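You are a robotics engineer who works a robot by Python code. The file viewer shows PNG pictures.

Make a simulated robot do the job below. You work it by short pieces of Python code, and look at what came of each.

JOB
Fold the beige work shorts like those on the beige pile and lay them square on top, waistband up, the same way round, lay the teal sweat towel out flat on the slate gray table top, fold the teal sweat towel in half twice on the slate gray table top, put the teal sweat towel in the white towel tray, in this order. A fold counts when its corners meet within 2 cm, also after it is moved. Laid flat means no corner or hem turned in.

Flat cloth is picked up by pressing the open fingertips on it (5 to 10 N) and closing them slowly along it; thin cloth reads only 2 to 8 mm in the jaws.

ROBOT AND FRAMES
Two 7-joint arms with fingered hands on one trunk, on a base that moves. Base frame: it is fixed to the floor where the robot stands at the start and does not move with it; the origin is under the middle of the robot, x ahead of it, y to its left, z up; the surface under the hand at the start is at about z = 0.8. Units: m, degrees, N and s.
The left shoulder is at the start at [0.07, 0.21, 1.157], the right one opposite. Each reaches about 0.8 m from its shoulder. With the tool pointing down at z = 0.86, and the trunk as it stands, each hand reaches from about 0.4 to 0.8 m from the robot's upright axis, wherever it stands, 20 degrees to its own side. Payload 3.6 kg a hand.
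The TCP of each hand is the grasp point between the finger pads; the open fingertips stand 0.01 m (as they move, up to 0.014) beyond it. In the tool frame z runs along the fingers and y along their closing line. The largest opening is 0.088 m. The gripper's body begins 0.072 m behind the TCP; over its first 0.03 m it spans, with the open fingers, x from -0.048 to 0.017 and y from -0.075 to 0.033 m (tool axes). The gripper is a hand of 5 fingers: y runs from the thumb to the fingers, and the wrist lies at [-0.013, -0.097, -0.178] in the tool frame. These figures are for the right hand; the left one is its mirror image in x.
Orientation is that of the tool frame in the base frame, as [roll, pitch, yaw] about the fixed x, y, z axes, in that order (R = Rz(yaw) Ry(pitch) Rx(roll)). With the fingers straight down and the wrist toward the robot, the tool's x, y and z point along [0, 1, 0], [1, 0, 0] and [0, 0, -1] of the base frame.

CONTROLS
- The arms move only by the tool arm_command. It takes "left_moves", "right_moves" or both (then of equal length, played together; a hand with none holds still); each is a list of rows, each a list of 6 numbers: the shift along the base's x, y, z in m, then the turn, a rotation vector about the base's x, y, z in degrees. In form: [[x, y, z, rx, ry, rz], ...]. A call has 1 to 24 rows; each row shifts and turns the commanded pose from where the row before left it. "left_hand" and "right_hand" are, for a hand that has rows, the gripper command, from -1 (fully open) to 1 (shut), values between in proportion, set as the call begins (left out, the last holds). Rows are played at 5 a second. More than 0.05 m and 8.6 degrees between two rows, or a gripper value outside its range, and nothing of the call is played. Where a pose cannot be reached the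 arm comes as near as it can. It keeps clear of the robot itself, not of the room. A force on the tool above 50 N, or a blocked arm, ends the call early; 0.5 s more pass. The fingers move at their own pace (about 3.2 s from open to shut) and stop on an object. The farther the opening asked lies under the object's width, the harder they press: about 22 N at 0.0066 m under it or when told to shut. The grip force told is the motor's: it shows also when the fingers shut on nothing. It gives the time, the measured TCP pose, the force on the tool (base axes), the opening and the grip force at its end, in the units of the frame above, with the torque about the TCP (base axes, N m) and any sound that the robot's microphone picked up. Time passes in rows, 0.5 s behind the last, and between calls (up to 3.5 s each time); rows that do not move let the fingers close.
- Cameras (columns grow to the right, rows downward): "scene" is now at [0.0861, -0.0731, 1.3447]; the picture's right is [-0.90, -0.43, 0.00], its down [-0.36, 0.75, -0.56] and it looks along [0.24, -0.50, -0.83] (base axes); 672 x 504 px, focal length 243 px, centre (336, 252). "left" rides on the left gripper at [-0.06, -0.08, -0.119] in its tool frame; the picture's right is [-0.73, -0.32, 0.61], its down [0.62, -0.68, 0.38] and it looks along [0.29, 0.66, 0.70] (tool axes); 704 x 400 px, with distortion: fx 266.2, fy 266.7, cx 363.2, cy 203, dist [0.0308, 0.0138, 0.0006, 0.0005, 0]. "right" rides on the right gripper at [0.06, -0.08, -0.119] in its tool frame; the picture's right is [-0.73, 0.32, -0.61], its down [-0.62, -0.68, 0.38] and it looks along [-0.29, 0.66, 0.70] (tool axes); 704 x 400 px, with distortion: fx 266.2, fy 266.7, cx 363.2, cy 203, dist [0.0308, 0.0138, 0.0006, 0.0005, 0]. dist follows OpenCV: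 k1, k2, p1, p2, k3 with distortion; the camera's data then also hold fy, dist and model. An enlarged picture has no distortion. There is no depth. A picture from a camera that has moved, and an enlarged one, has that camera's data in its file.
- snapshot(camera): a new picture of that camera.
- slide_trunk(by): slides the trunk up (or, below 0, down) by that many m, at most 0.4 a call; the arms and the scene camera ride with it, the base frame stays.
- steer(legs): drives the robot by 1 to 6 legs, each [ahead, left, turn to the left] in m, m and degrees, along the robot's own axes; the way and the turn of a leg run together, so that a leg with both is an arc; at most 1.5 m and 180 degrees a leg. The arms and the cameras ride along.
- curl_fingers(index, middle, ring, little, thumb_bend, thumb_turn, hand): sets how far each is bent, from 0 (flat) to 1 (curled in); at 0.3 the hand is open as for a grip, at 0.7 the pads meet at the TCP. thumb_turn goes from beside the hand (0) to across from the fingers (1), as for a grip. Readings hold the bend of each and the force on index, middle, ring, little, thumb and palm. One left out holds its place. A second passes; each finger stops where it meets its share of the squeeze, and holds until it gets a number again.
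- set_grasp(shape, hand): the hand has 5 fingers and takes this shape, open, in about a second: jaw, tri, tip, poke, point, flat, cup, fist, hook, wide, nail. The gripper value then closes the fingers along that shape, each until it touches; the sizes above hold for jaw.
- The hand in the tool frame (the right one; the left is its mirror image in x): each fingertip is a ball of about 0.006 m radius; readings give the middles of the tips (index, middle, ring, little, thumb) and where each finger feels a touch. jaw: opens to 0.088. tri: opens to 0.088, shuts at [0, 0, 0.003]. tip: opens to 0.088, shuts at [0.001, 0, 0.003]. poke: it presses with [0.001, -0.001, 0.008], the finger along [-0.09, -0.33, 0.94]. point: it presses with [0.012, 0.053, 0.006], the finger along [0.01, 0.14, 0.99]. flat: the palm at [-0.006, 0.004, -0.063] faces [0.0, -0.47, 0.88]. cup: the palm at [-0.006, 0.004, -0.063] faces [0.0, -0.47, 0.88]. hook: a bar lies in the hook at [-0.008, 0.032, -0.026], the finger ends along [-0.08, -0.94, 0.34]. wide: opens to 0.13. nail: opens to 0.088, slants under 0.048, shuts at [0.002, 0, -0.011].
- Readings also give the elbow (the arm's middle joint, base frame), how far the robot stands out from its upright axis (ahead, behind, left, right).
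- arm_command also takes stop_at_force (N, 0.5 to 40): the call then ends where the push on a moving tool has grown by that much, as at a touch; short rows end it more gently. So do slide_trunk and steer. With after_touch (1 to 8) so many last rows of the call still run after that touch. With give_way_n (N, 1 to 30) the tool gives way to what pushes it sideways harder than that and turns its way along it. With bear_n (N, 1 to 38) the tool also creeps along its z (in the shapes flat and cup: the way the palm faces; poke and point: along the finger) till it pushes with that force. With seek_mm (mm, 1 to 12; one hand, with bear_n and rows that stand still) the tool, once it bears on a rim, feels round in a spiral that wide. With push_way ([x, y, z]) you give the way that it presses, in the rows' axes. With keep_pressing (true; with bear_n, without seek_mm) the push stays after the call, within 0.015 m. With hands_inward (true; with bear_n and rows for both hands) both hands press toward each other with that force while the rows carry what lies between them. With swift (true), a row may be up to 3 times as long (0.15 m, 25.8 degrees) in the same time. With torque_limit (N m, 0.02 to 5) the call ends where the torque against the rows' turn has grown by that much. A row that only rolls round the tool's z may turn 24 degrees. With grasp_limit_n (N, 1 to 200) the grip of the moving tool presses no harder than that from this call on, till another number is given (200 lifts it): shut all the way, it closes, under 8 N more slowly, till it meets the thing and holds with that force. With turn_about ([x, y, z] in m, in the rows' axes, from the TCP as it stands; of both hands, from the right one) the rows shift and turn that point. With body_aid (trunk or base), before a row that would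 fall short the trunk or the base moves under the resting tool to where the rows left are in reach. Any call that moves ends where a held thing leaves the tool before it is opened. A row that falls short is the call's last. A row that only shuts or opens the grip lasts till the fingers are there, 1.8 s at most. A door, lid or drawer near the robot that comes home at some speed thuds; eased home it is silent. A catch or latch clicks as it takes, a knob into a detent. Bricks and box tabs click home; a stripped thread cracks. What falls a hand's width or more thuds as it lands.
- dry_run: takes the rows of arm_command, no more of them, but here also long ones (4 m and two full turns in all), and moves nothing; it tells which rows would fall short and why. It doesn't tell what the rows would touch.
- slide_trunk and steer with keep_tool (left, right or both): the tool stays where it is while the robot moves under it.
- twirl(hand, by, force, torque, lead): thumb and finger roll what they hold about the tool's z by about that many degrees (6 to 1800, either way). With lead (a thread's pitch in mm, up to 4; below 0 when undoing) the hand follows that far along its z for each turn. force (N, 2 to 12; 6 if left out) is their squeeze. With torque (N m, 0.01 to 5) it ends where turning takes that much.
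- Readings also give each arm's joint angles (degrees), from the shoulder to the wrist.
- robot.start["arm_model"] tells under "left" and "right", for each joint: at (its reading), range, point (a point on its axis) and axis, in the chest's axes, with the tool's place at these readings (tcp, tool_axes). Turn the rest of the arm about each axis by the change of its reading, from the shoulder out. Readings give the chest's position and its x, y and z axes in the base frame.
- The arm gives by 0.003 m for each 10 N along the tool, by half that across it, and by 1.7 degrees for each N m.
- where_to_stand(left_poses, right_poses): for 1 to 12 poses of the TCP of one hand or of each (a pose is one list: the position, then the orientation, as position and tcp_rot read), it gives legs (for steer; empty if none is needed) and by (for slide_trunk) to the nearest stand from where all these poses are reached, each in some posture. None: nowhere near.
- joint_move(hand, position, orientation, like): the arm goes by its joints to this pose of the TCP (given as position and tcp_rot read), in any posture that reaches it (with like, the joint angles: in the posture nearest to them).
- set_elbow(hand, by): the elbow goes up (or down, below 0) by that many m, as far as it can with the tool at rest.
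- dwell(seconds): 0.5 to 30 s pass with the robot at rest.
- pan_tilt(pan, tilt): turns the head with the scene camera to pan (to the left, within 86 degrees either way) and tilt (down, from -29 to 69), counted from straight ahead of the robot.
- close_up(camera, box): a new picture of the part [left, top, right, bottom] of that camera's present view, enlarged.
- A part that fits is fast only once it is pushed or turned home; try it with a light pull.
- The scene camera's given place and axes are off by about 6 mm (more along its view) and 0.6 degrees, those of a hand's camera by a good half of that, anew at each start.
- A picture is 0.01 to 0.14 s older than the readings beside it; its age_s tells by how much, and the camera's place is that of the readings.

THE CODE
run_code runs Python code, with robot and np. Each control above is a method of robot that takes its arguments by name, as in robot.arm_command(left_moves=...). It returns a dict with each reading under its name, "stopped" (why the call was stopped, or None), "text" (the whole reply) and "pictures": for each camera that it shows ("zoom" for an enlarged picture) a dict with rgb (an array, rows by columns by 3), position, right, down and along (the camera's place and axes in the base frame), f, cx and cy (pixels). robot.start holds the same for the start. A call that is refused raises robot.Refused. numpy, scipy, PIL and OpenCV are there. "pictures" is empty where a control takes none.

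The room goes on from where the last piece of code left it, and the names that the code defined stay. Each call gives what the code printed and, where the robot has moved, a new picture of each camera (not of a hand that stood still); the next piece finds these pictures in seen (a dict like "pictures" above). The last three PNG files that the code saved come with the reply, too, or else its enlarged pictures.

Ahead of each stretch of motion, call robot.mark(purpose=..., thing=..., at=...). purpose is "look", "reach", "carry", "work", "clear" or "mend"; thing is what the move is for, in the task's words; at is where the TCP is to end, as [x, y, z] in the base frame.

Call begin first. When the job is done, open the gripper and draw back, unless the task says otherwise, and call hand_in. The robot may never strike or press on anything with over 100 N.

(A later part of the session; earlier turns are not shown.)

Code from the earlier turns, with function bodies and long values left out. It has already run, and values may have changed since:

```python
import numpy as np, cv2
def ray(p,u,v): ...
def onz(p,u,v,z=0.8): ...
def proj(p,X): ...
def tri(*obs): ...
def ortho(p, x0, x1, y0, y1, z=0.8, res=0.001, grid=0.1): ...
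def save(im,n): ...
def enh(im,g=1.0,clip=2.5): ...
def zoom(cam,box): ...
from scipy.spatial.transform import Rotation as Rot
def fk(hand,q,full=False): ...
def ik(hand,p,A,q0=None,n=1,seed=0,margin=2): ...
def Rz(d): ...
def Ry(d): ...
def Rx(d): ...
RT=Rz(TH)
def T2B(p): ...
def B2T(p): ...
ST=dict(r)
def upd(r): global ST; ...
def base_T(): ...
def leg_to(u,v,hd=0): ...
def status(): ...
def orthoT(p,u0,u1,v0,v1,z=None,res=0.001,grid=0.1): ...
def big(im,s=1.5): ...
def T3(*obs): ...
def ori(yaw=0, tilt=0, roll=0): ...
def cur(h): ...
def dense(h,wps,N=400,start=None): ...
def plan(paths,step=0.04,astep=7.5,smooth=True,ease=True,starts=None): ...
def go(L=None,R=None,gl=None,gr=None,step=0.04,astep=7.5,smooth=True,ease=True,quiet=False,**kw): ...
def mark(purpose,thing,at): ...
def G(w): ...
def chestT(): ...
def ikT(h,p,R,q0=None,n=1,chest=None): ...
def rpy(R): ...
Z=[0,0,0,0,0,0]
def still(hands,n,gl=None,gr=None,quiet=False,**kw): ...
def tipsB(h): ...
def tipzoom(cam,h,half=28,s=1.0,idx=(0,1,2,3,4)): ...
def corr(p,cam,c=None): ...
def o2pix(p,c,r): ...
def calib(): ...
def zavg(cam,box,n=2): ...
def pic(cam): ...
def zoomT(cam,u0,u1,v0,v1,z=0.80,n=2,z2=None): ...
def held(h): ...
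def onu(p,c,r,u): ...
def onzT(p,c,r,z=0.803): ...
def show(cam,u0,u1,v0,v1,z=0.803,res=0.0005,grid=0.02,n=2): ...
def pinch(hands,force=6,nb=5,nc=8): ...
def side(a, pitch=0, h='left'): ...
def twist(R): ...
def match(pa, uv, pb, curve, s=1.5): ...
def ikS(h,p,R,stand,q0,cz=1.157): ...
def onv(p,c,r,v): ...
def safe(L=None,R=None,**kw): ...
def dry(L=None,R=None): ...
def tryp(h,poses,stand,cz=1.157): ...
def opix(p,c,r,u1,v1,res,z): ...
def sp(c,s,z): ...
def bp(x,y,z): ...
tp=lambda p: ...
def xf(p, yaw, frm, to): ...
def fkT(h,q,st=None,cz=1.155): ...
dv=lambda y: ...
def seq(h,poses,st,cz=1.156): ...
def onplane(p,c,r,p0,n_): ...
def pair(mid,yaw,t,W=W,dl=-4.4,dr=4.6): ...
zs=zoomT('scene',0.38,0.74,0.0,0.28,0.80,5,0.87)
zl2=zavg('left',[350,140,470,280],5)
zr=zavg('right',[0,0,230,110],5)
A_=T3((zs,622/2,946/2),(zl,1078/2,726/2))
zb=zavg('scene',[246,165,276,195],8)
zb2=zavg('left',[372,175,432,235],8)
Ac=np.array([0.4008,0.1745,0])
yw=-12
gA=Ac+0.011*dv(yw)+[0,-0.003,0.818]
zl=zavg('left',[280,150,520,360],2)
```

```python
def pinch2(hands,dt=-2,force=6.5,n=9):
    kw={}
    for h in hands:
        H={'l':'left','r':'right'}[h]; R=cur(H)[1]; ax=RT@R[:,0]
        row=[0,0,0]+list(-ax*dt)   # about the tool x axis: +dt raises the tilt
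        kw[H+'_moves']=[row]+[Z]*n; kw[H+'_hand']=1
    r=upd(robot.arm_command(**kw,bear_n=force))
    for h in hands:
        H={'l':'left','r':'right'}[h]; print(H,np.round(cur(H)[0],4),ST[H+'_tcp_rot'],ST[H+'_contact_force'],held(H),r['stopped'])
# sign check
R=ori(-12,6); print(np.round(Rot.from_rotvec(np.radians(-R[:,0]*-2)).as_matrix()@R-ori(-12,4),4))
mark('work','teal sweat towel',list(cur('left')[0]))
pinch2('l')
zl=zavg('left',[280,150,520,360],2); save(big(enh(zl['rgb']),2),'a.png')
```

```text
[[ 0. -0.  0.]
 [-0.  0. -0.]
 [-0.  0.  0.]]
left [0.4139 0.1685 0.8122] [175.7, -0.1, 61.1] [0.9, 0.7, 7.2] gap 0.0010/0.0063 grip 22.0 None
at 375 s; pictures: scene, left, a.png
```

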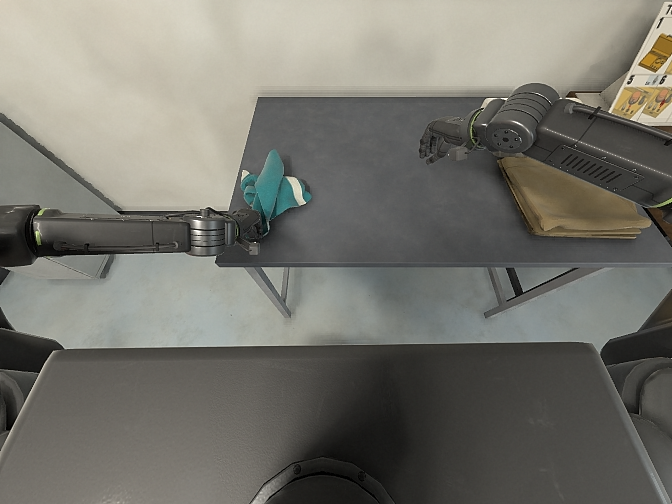

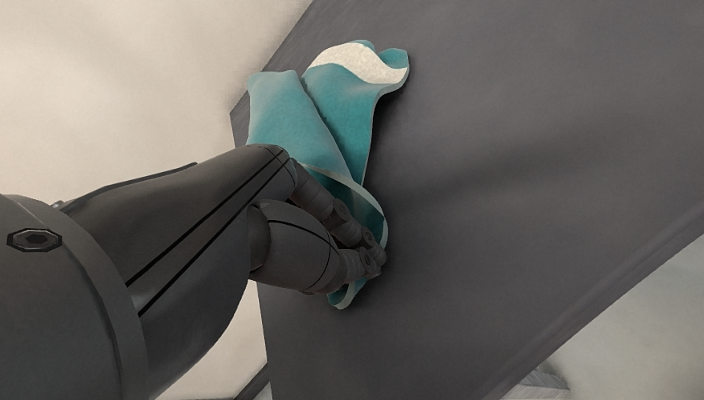

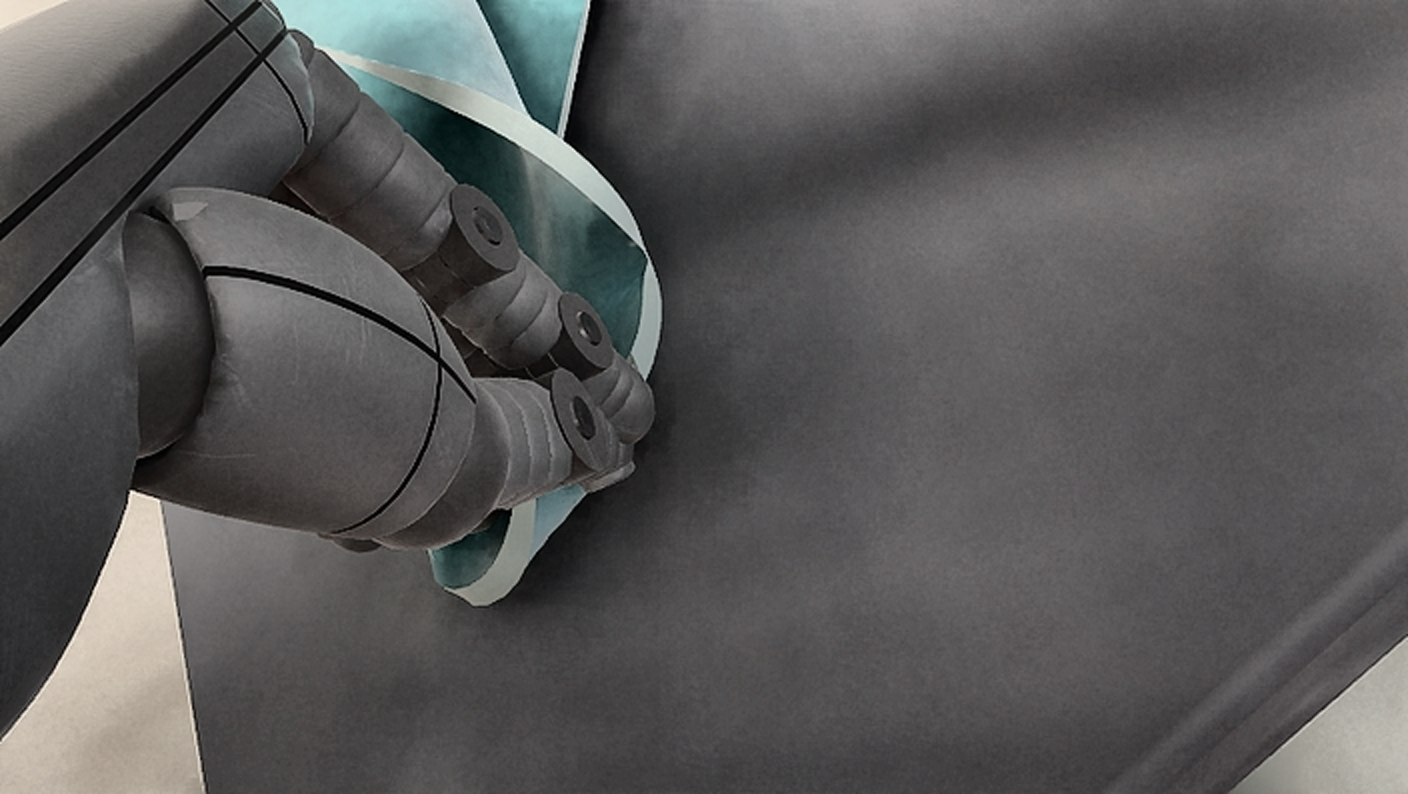

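```python
p0=cur('left')[0]
mark('work','teal sweat towel',list(p0+[0.02,-0.01,0.07]))
safe([list(p0+[0,0,0.015]),list(p0+[0.02,-0.01,0.07])],None,step=0.015); print(held('left'))
zl=zavg('left',[280,150,520,360],2); save(big(enh(zl['rgb']),2),'a.png')
zs=zoomT('scene',0.38,0.55,0.08,0.25,0.80,3,0.90); save(big(enh(zs['rgb']),2),'b.png')
zr=pic('right')
```

```text
every row is in reach
["left joints allow a turn about the tool's z of: [40.0, -110.0]"]
t 377.3 base T [-0.039 -0.022  0.044] chest z 1.1531 stopped None
  left T [0.4337 0.1583 0.8803] rot [175.9, 0.2, 61.1] F [0.0, 0.0, 0.1] w 0.0 g 22.1 ff [0.0, 0.1, 0.0, 0.1, 0.0, 0.1] q [98.0, 59.2, -120.9, 128.0, 33.7, -52.9, 80.4]
  right T [ 0.5149 -0.2384  0.9707] rot [170.3, -0.2, 97.7] F [0.7, 0.7, 0.3] w 0.0056 g 0.0 ff [0.1, 0.0, 0.0, 0.1, 0.1, 0.0] q [85.2, 64.7, -88.3, 112.6, 63.6, -46.4, 33.3]
gap 0.0001/0.0076 grip 22.1
at 377 s; pictures: scene, left, a.png, b.png
```

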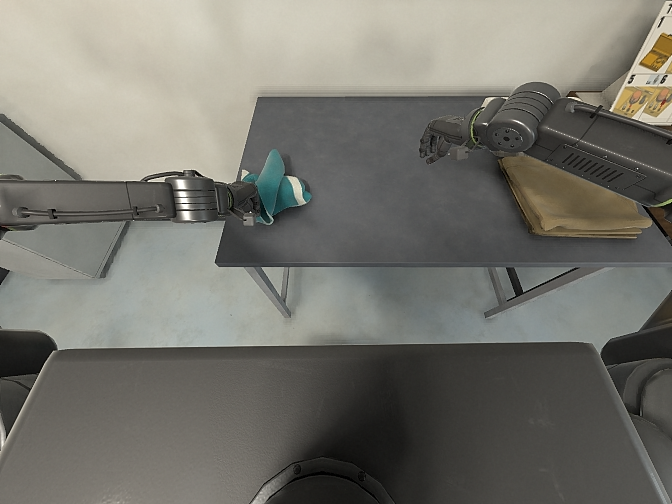

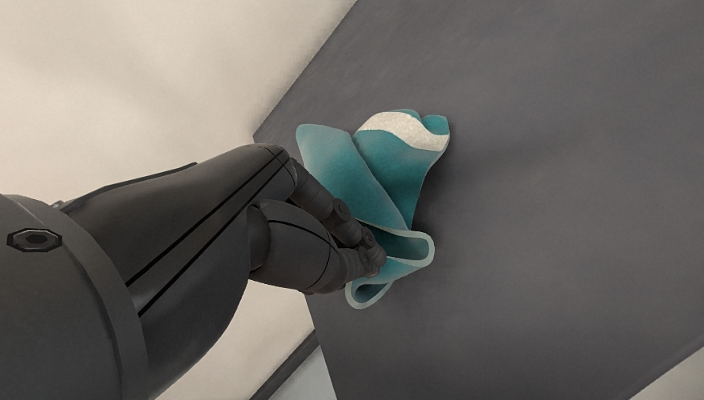

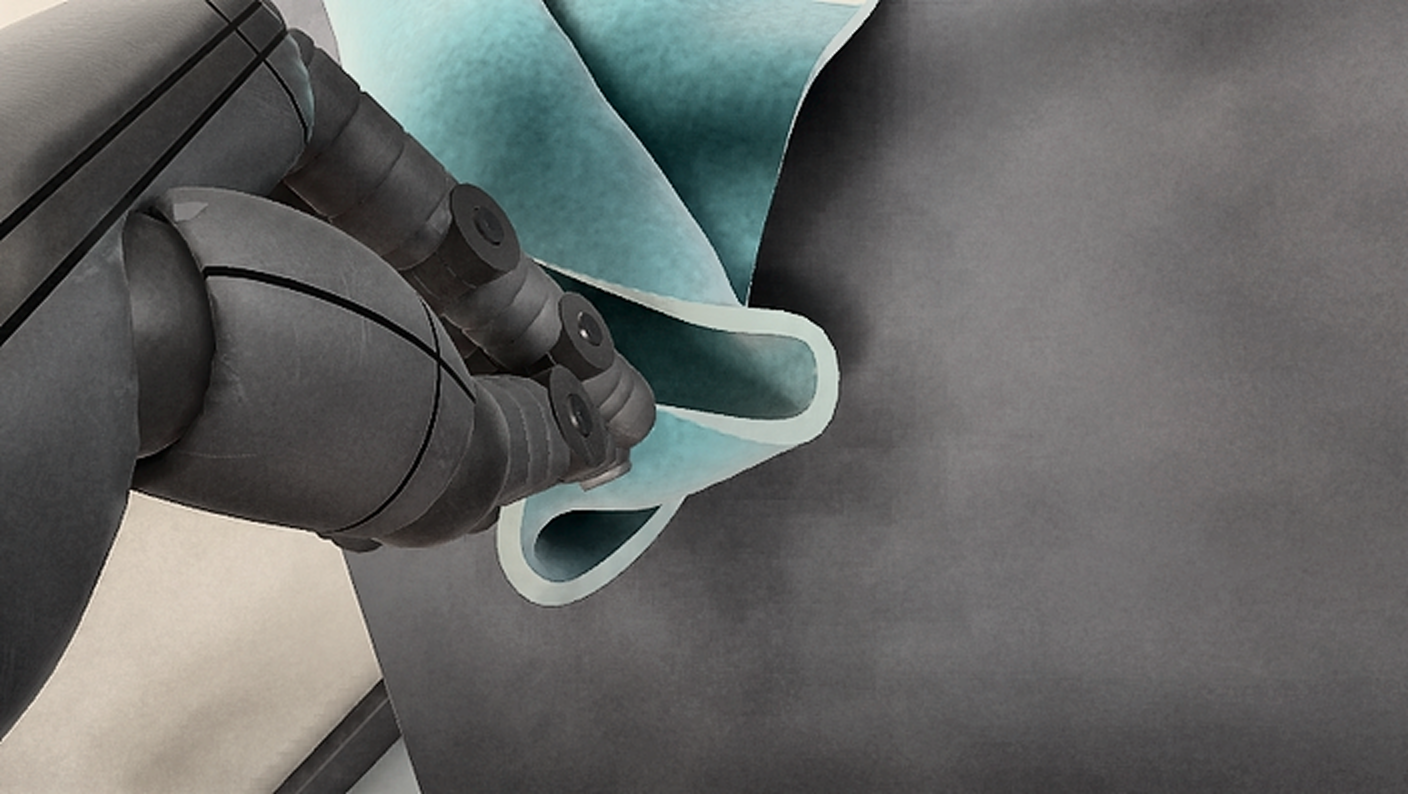

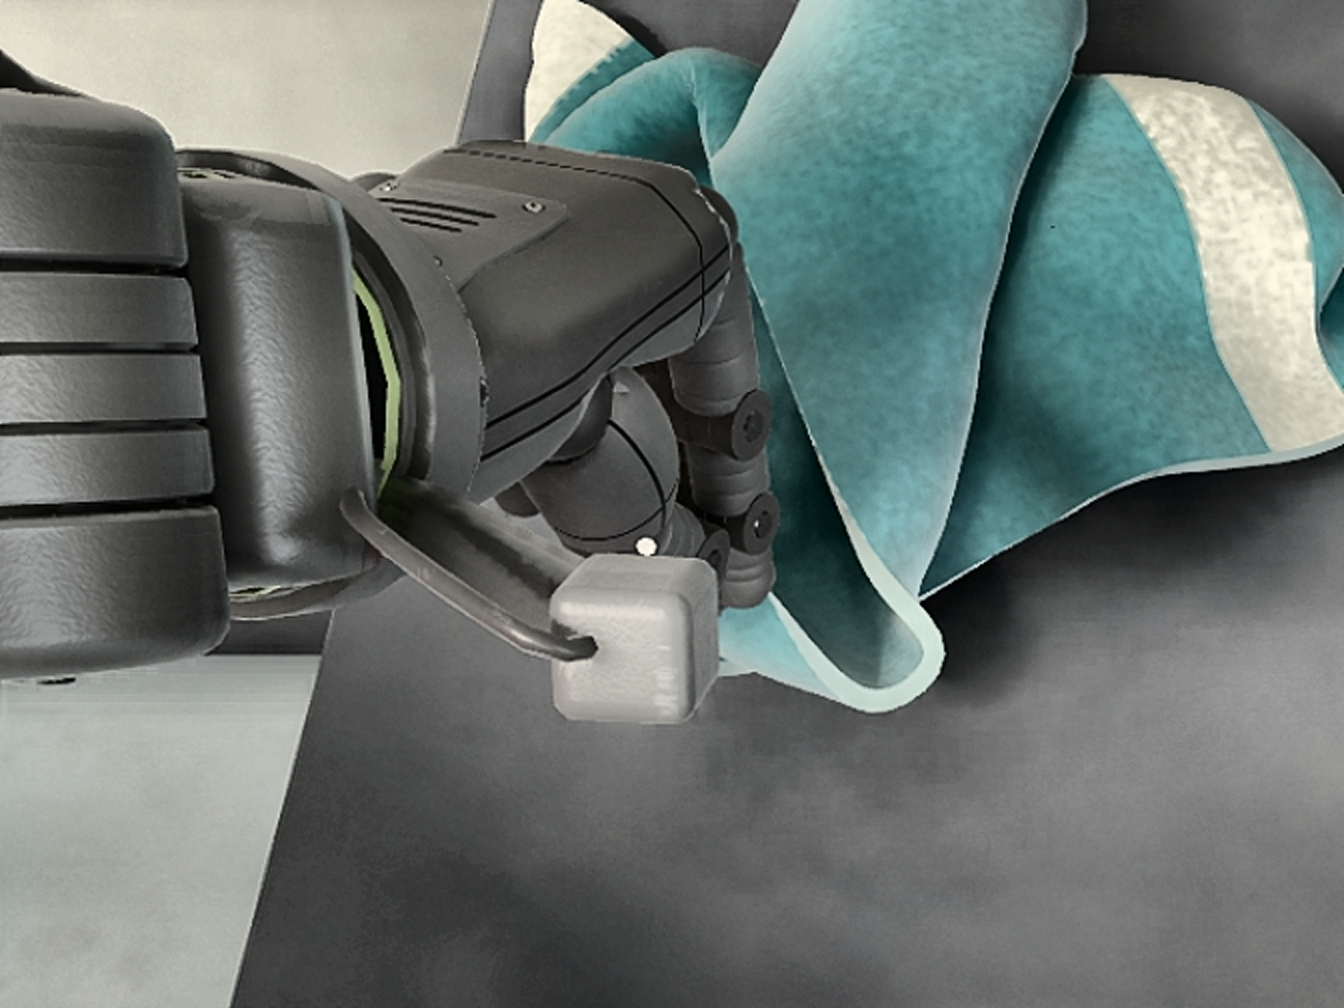

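```python
mark('work','teal sweat towel',[0.56,0.03,1.30])
safe([([0.48,0.135,0.98],ori(-14,8)),([0.53,0.09,1.13],ori(-16,20)),([0.56,0.03,1.30],ori(-18,35))],None,step=0.03); print(held('left'))
zs=zavg('scene',[220,0,440,230],2); save(big(enh(zs['rgb']),2),'b.png')
zr=pic('right'); save(big(enh(zr['rgb']),2),'c.png')
```

```text
every row is in reach
["left joints allow a turn about the tool's z of: [90.0, -100.0]"]
t 381.9 base T [-0.039 -0.022  0.044] chest z 1.1544 stopped None
  left T [0.5598 0.0292 1.2993] rot [145.2, -0.2, 55.7] F [-0.3, -0.7, -0.5] w 0.0 g 21.9 ff [0.0, 0.1, 0.0, 0.1, 0.1, 0.0] q [129.0, 35.0, -97.3, 97.5, 65.7, -53.9, 60.8]
  right T [ 0.515  -0.239   0.9704] rot [170.3, -0.2, 97.7] F [0.9, 0.3, 0.3] w 0.0056 g 0.1 ff [0.0, 0.1, 0.0, 0.0, 0.0, 0.1] q [85.0, 64.7, -88.4, 112.6, 63.3, -46.3, 33.4]
gap 0.0001/0.0076 grip 21.9
at 384 s; pictures: scene, left, b.png, c.png
```

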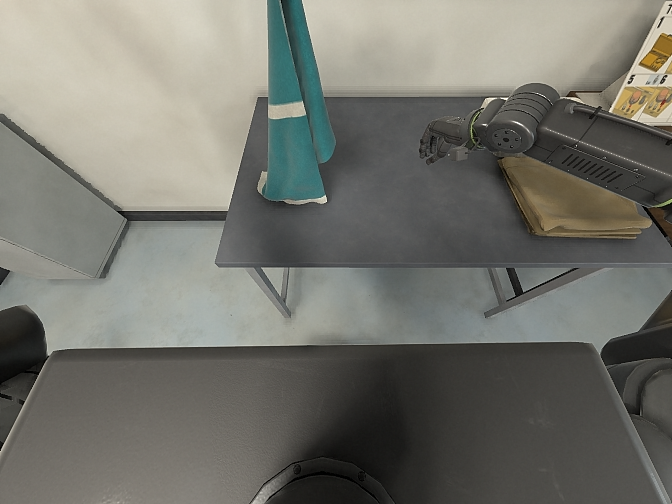

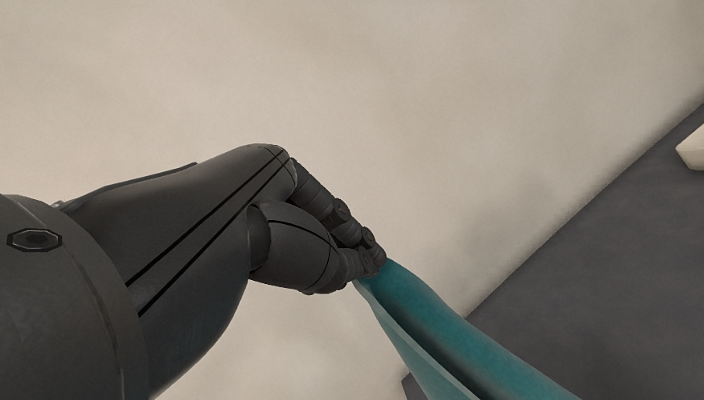

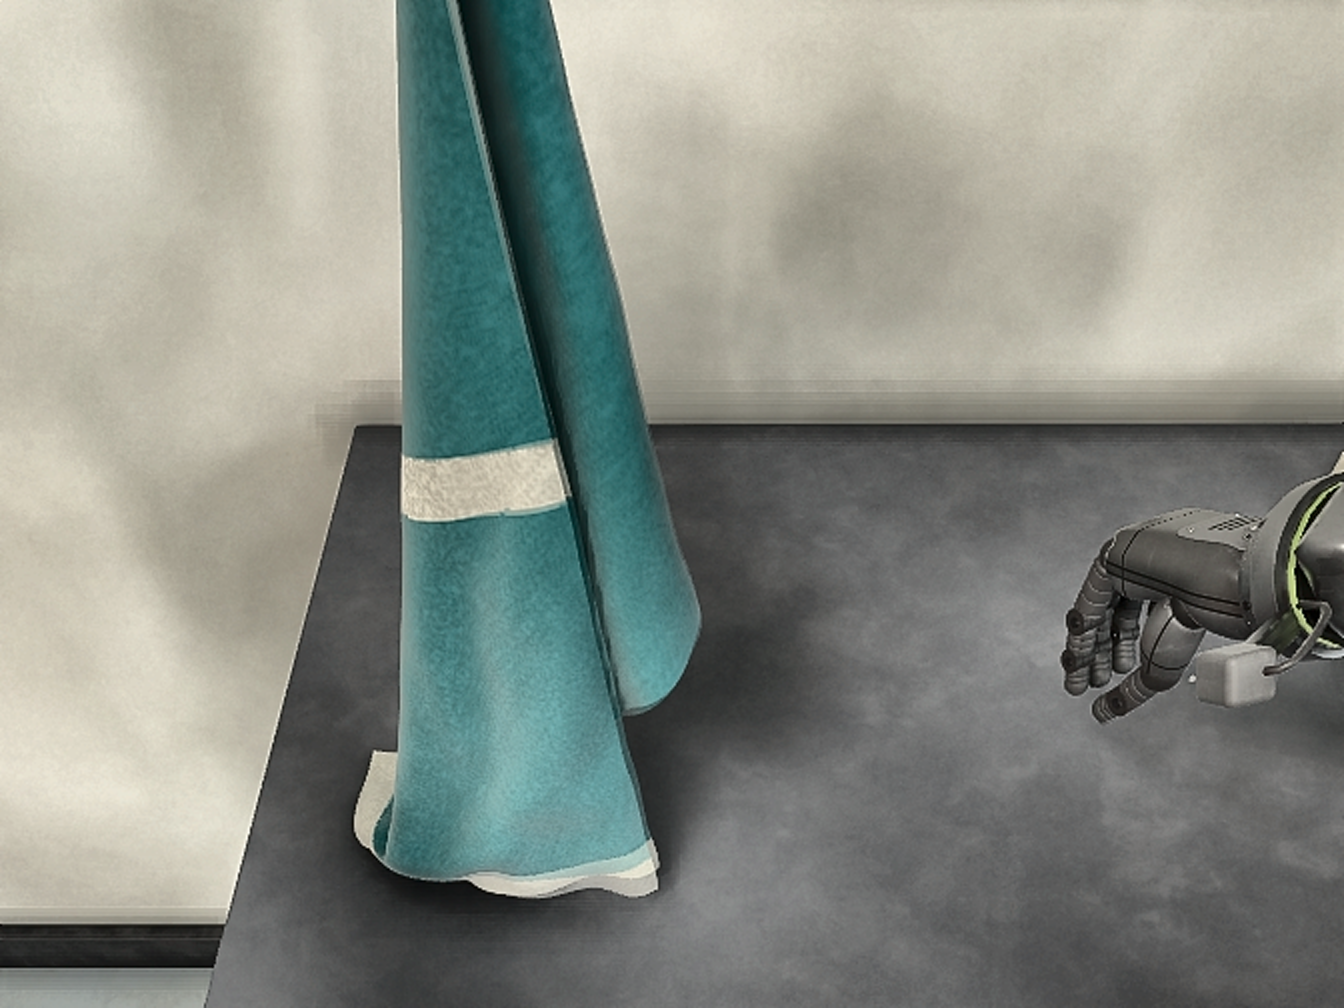

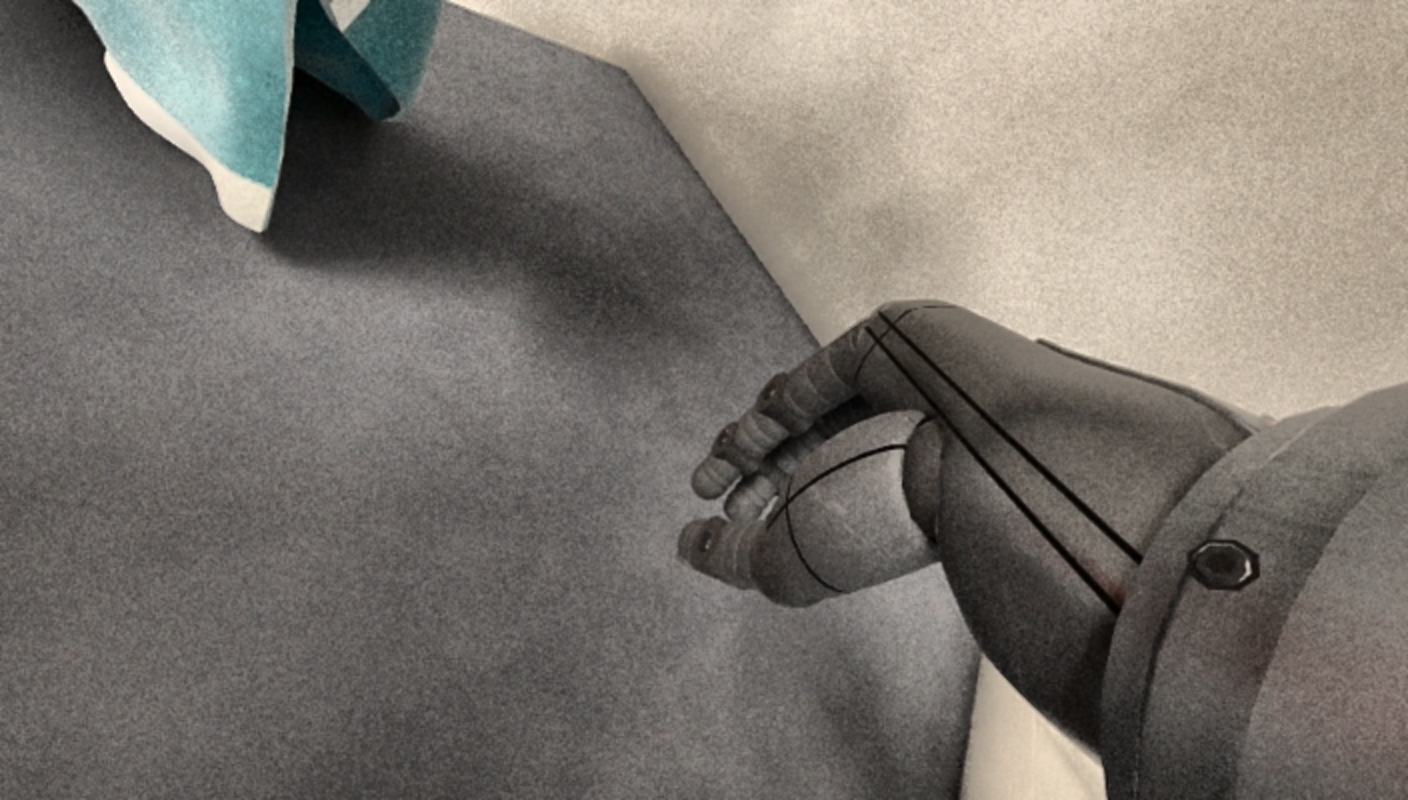

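```python
zs=zavg('scene',[245,130,350,215],5); save(big(enh(zs['rgb']),2),'a.png')
zr=zavg('right',[20,0,250,130],5); save(big(enh(zr['rgb']),2),'b.png')
```

```text
at 384 s; pictures: a.png, b.png
```

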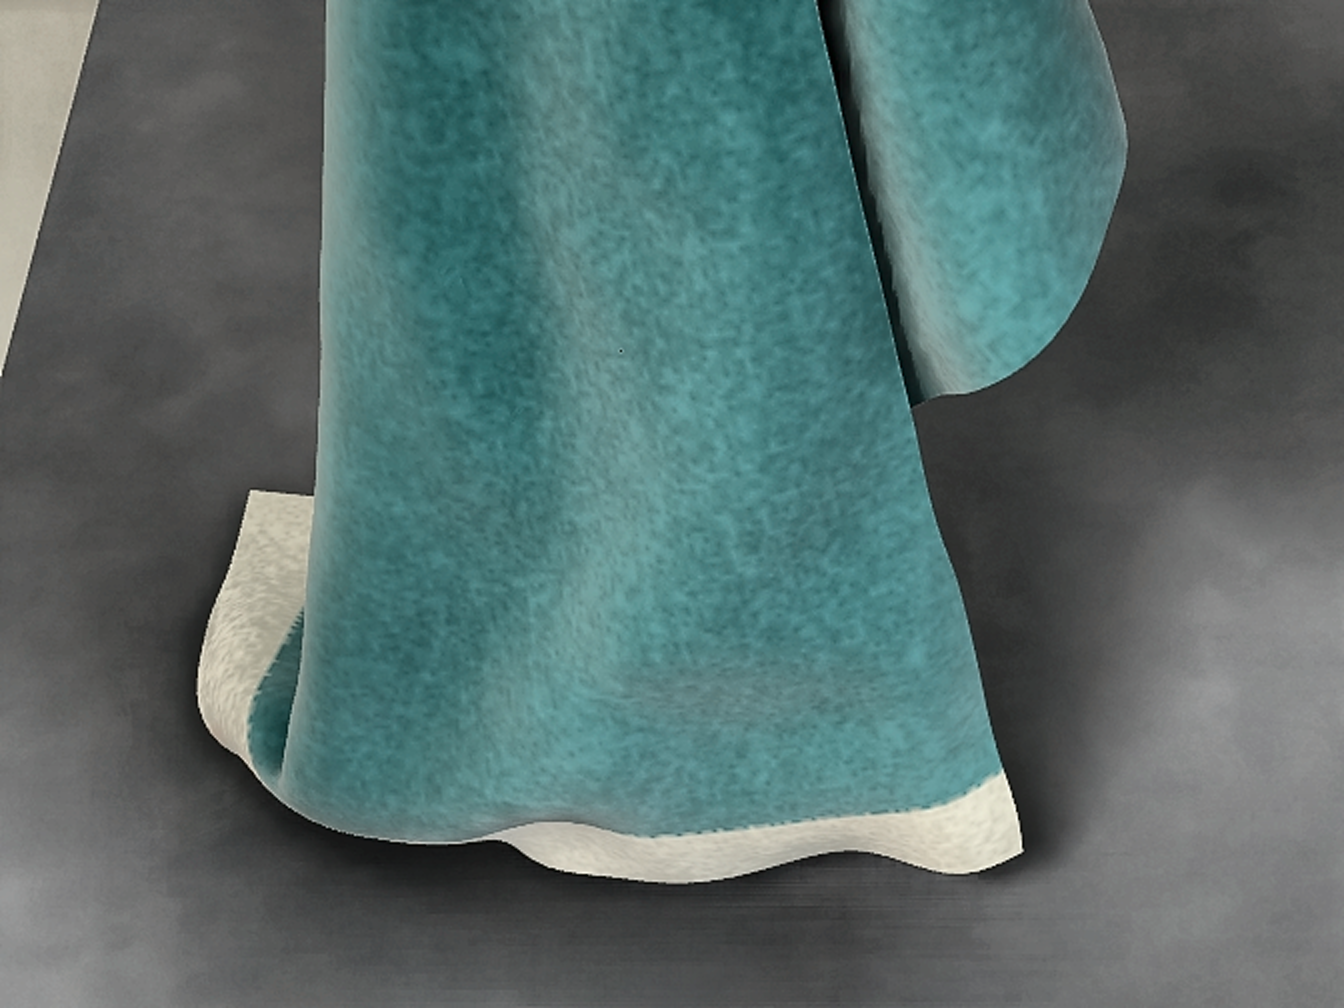

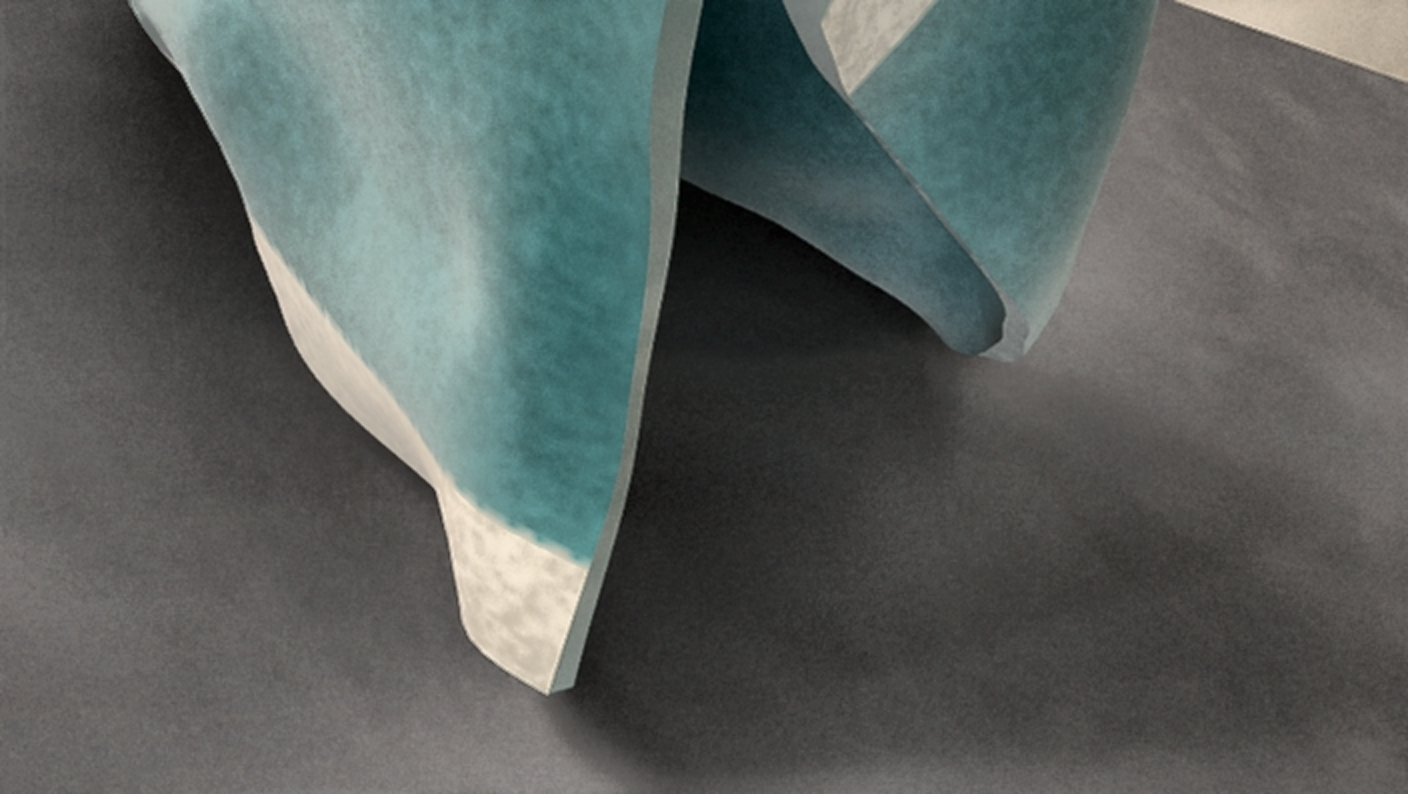

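```python
D_=T3((zs,1023/2,851/2),(zr,560/2,690/2)); print('D',D_,np.linalg.norm(D_[0]-cur('left')[0]))
print('band top',T3((zs,1002/2,772/2),(zr,595/2,566/2)))
print('hem pt',T3((zs,955/2,873/2),(zr,468/2,635/2)))
print('C',onzT(zs,250/2,490/2,0.803))
bc=tuple(base_T())
for yw,t,ro in [(0,0,70),(0,10,70),(10,10,60),(-10,0,70),(0,0,90),(0,20,60)]:
    print(yw,t,ro,seq('right',[([0.52,-0.12,0.92],ori(yw,t,ro)),([0.52,0.0,0.90],ori(yw,t,ro))],bc))
```

```text
D (array([ 0.5176, -0.0089,  0.8178]), array([0.001, 0.001])) 0.4848478600554032
band top (array([ 0.5211, -0.005 ,  0.841 ]), array([0.0008, 0.0008]))
hem pt (array([0.5136, 0.0069, 0.8132]), array([0., 0.]))
C [0.6507 0.1941 0.803 ]
0 0 70 0.0/52/96/13 0.0/36/94/-10
0 10 70 0.0/54/96/15 0.0/37/93/17
10 10 60 0.0/51/93/-20 0.0/35/91/-12
-10 0 70 0.0/51/104/-13 0.0/31/100/-24
0 0 90 0.0/50/87/29 0.0/34/85/19
0 20 60 0.0/53/101/0 0.0/26/97/-18
at 384 s; pictures: none, as the robot has not moved
```

```python
mark('reach','teal sweat towel',[0.525,-0.09,0.92])
safe([([0.56,0.03,1.37],ori(-18,40))],[([0.52,-0.18,0.95],ori(12,5,40)),([0.525,-0.095,0.92],ori(0,0,84))],gr=G(0.05),step=0.03)
zs=zavg('scene',[235,90,385,215],3); save(big(enh(zs['rgb']),2),'a.png')
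zr=pic('right'); save(big(enh(zr['rgb']),2),'b.png')
```

```text
Traceback (most recent call last):
  File "code71", line 3, in safe
    r=dry(L,R)
  File "code71", line 9, in dry
    with contextlib.redirect_stdout(io.StringIO()): r=_dry(L,R)
                                                      ~~~~^^^^^
  File "code11", line 47, in dry
    rows=plan({'left':L,'right':R},0.045,8,True,False); n=len(next(iter(rows.values())))
  File "code11", line 17, in plan
    seg=np.max([np.maximum(np.linalg.norm(np.diff(P,axis=0),axis=1)/step,np.degrees((R[1:]*R[:-1].inv()).magnitude())/astep) for P,R in D.values()],0)
ValueError: setting an array element with a sequence. The requested array has an inhomogeneous shape after 1 dimensions. The detected shape was (2,) + inhomogeneous part.
at 384 s; pictures: none, as the robot has not moved
```

```python
safe([([0.56,0.03,1.335],ori(-18,38)),([0.56,0.03,1.37],ori(-18,40))],[([0.52,-0.18,0.95],ori(12,5,40)),([0.525,-0.095,0.92],ori(0,0,84))],gr=G(0.05),step=0.03)
zs=zavg('scene',[235,90,385,215],3); save(big(enh(zs['rgb']),2),'a.png')
zr=pic('right'); save(big(enh(zr['rgb']),2),'b.png')
```

```text
every row is in reach
["left joints allow a turn about the tool's z of: [90.0, -90.0]", "right joints allow a turn about the tool's z of: [130.0, -70.0]"]
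t 387.3 base T [-0.039 -0.022  0.044] chest z 1.1544 stopped None
  left T [0.5591 0.0309 1.3698] rot [139.9, 0.2, 55.2] F [-0.2, -1.2, -0.9] w 0.0 g 21.7 ff [0.0, 0.0, 0.1, 0.0, 0.1, 0.1] q [132.5, 33.2, -94.2, 90.4, 69.2, -53.1, 55.5]
  right T [ 0.5247 -0.0946  0.92  ] rot [178.1, -83.9, 75.1] F [-0.5, 1.8, 1.6] w 0.0511 g 0.0 ff [0.0, 0.1, 0.0, 0.0, 0.1, 0.0] q [32.5, 42.0, -48.8, 91.9, 134.5, -17.2, 1.4]
at 388 s; pictures: scene, right, left, a.png, b.png
```

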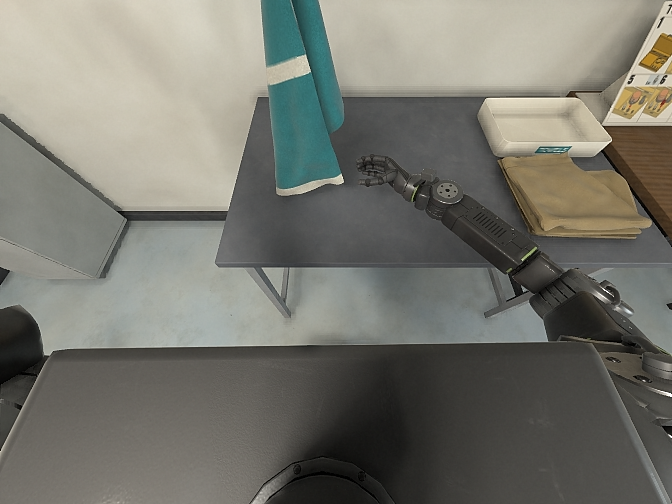

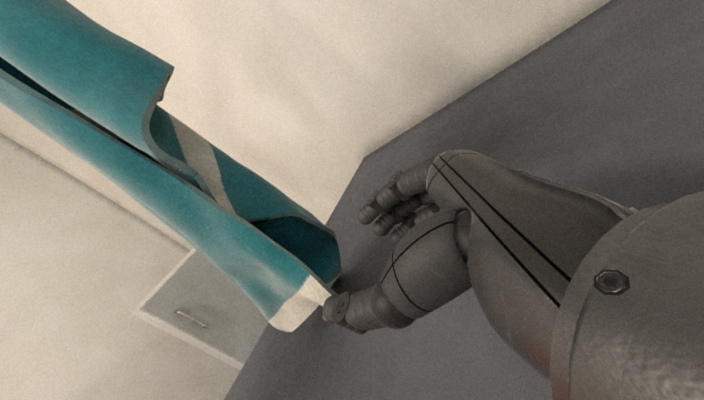

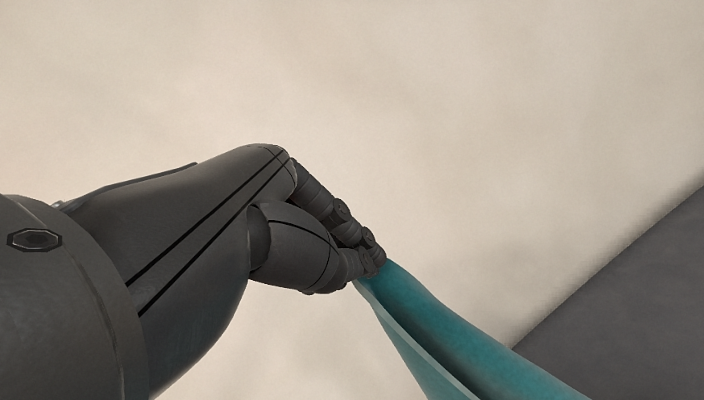

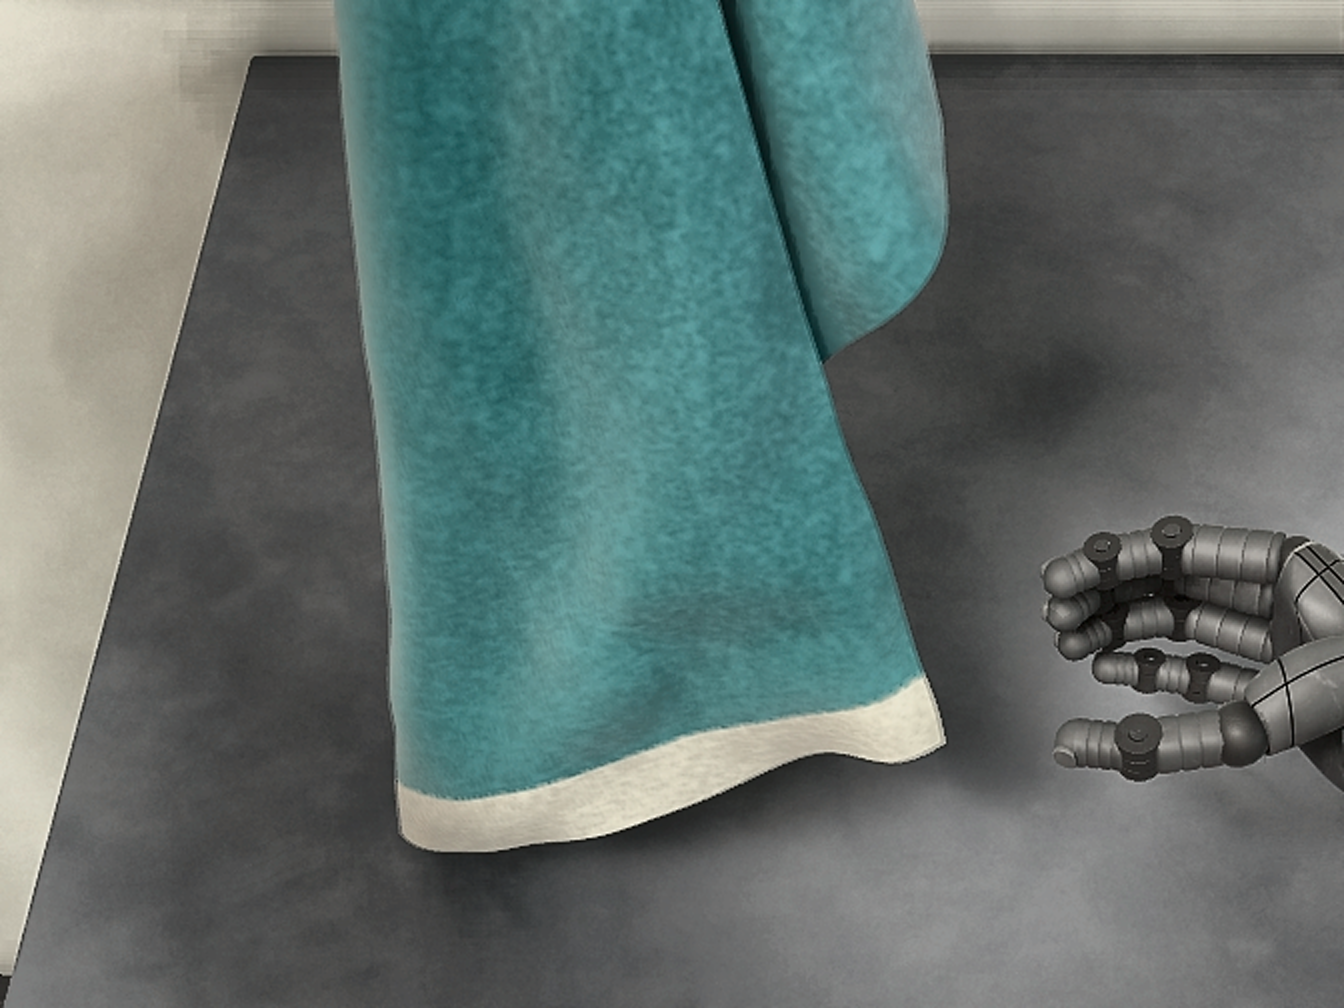

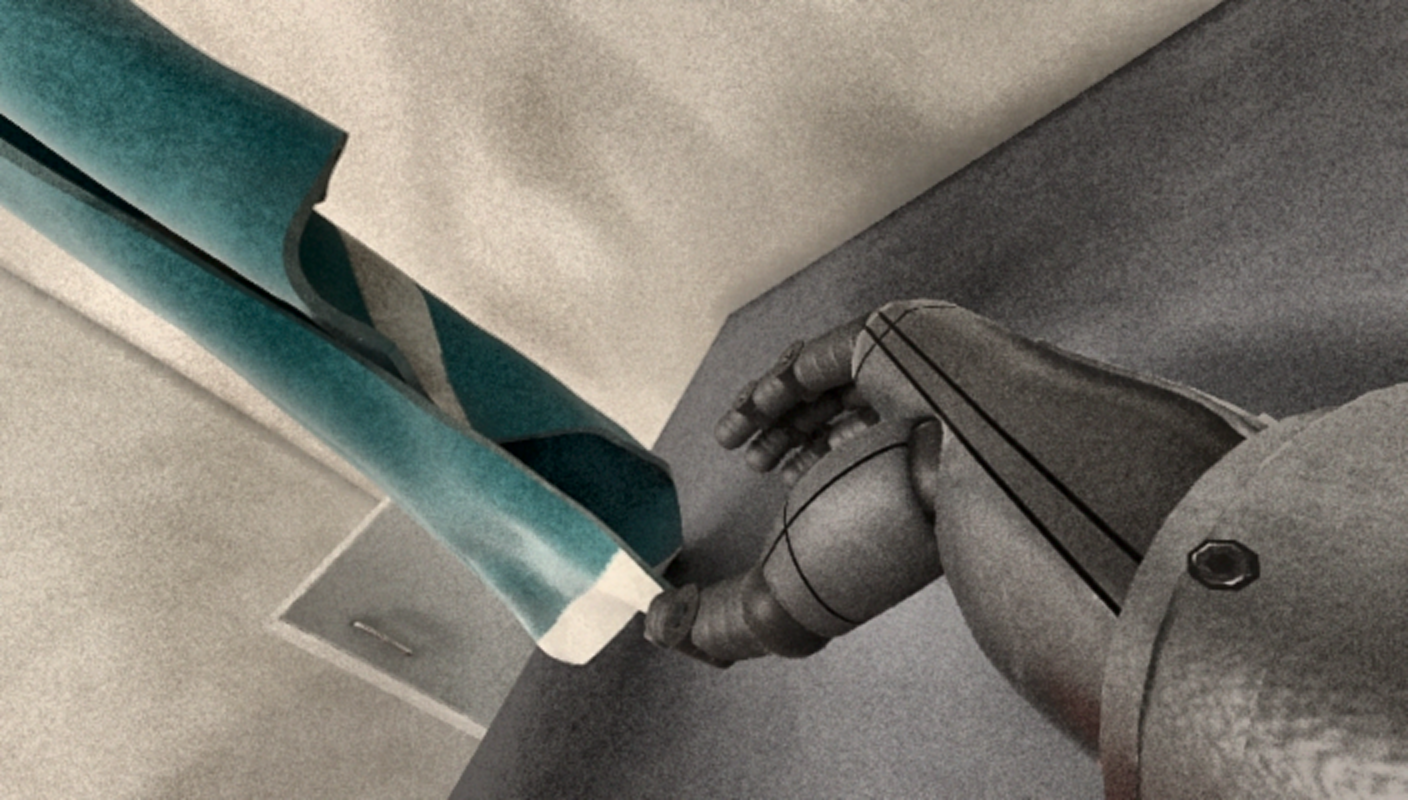

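```python
zs=zavg('scene',[310,155,360,195],3); save(big(enh(zs['rgb']),2),'a.png')
zr=zavg('right',[250,230,370,345],3); save(big(enh(zr['rgb']),2),'b.png')
```

```text
at 388 s; pictures: a.png, b.png
```

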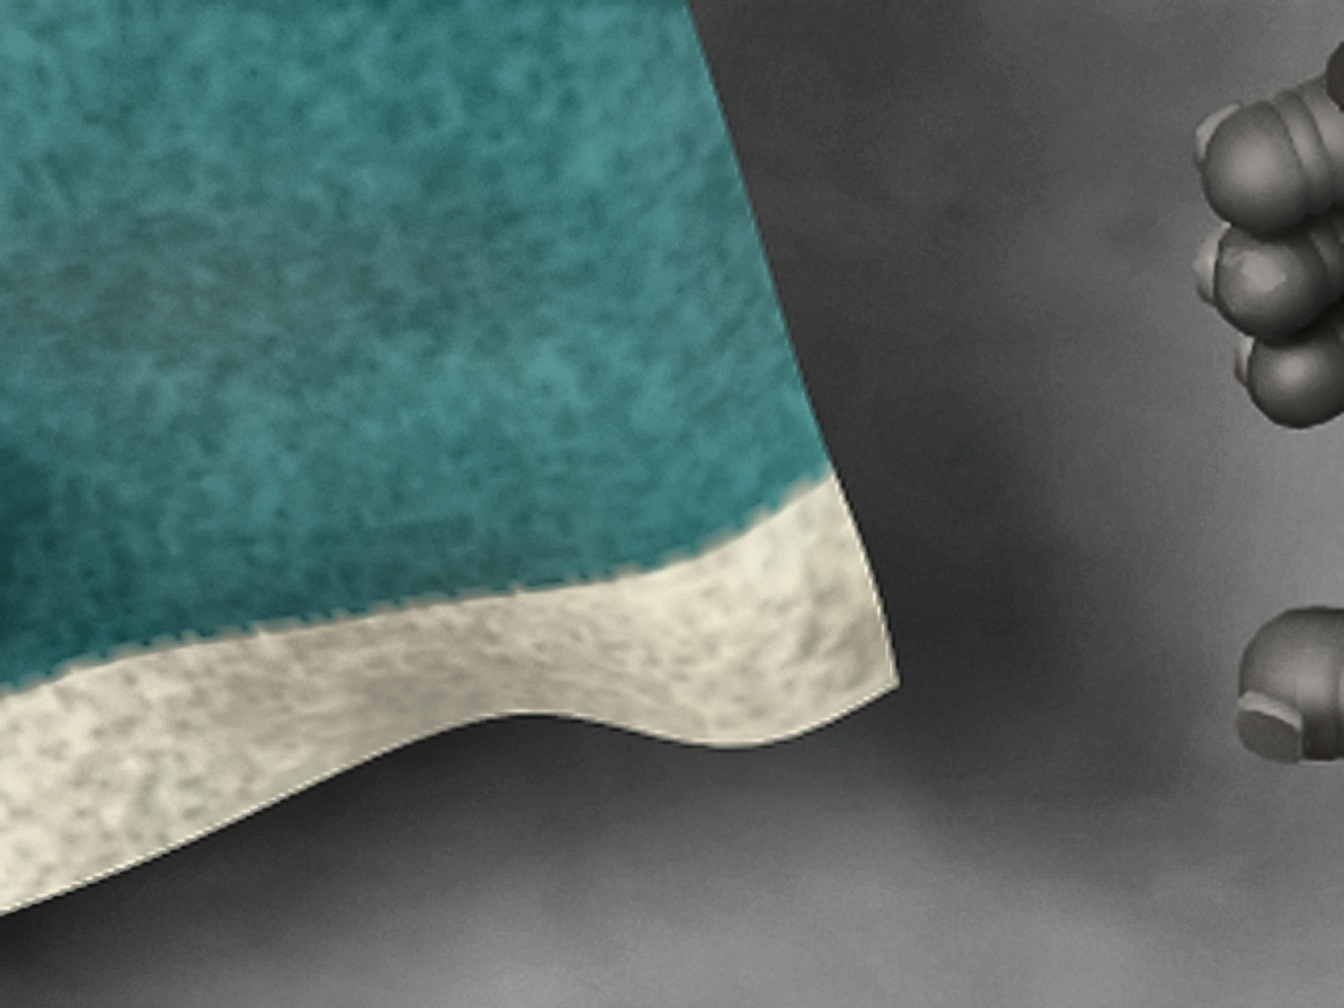

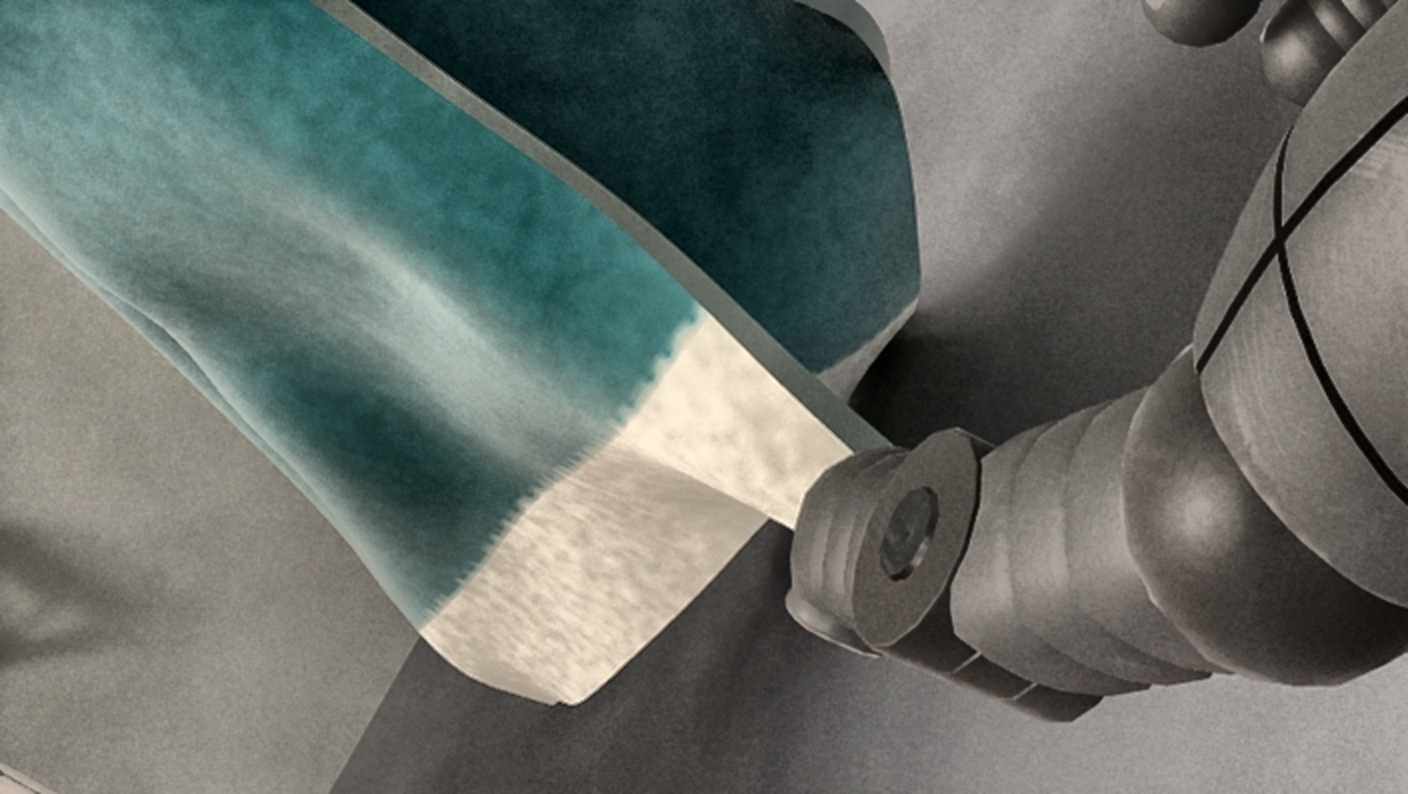

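```python
bt=T3((zs,832/2,468/2),(zr,708/2,303/2)); b2=T3((zs,660/2,565/2),(zr,622/2,428/2)); print(bt,b2)
bt=bt[0]
dirc=b2[0]-bt; print(dirc/np.linalg.norm(dirc))
```

```text
(array([ 0.5204, -0.0469,  0.9194]), array([0.001, 0.001])) (array([ 0.5123, -0.0302,  0.9141]), array([0.0003, 0.0003]))
[-0.4196  0.8652 -0.2746]
at 388 s; pictures: none, as the robot has not moved
```

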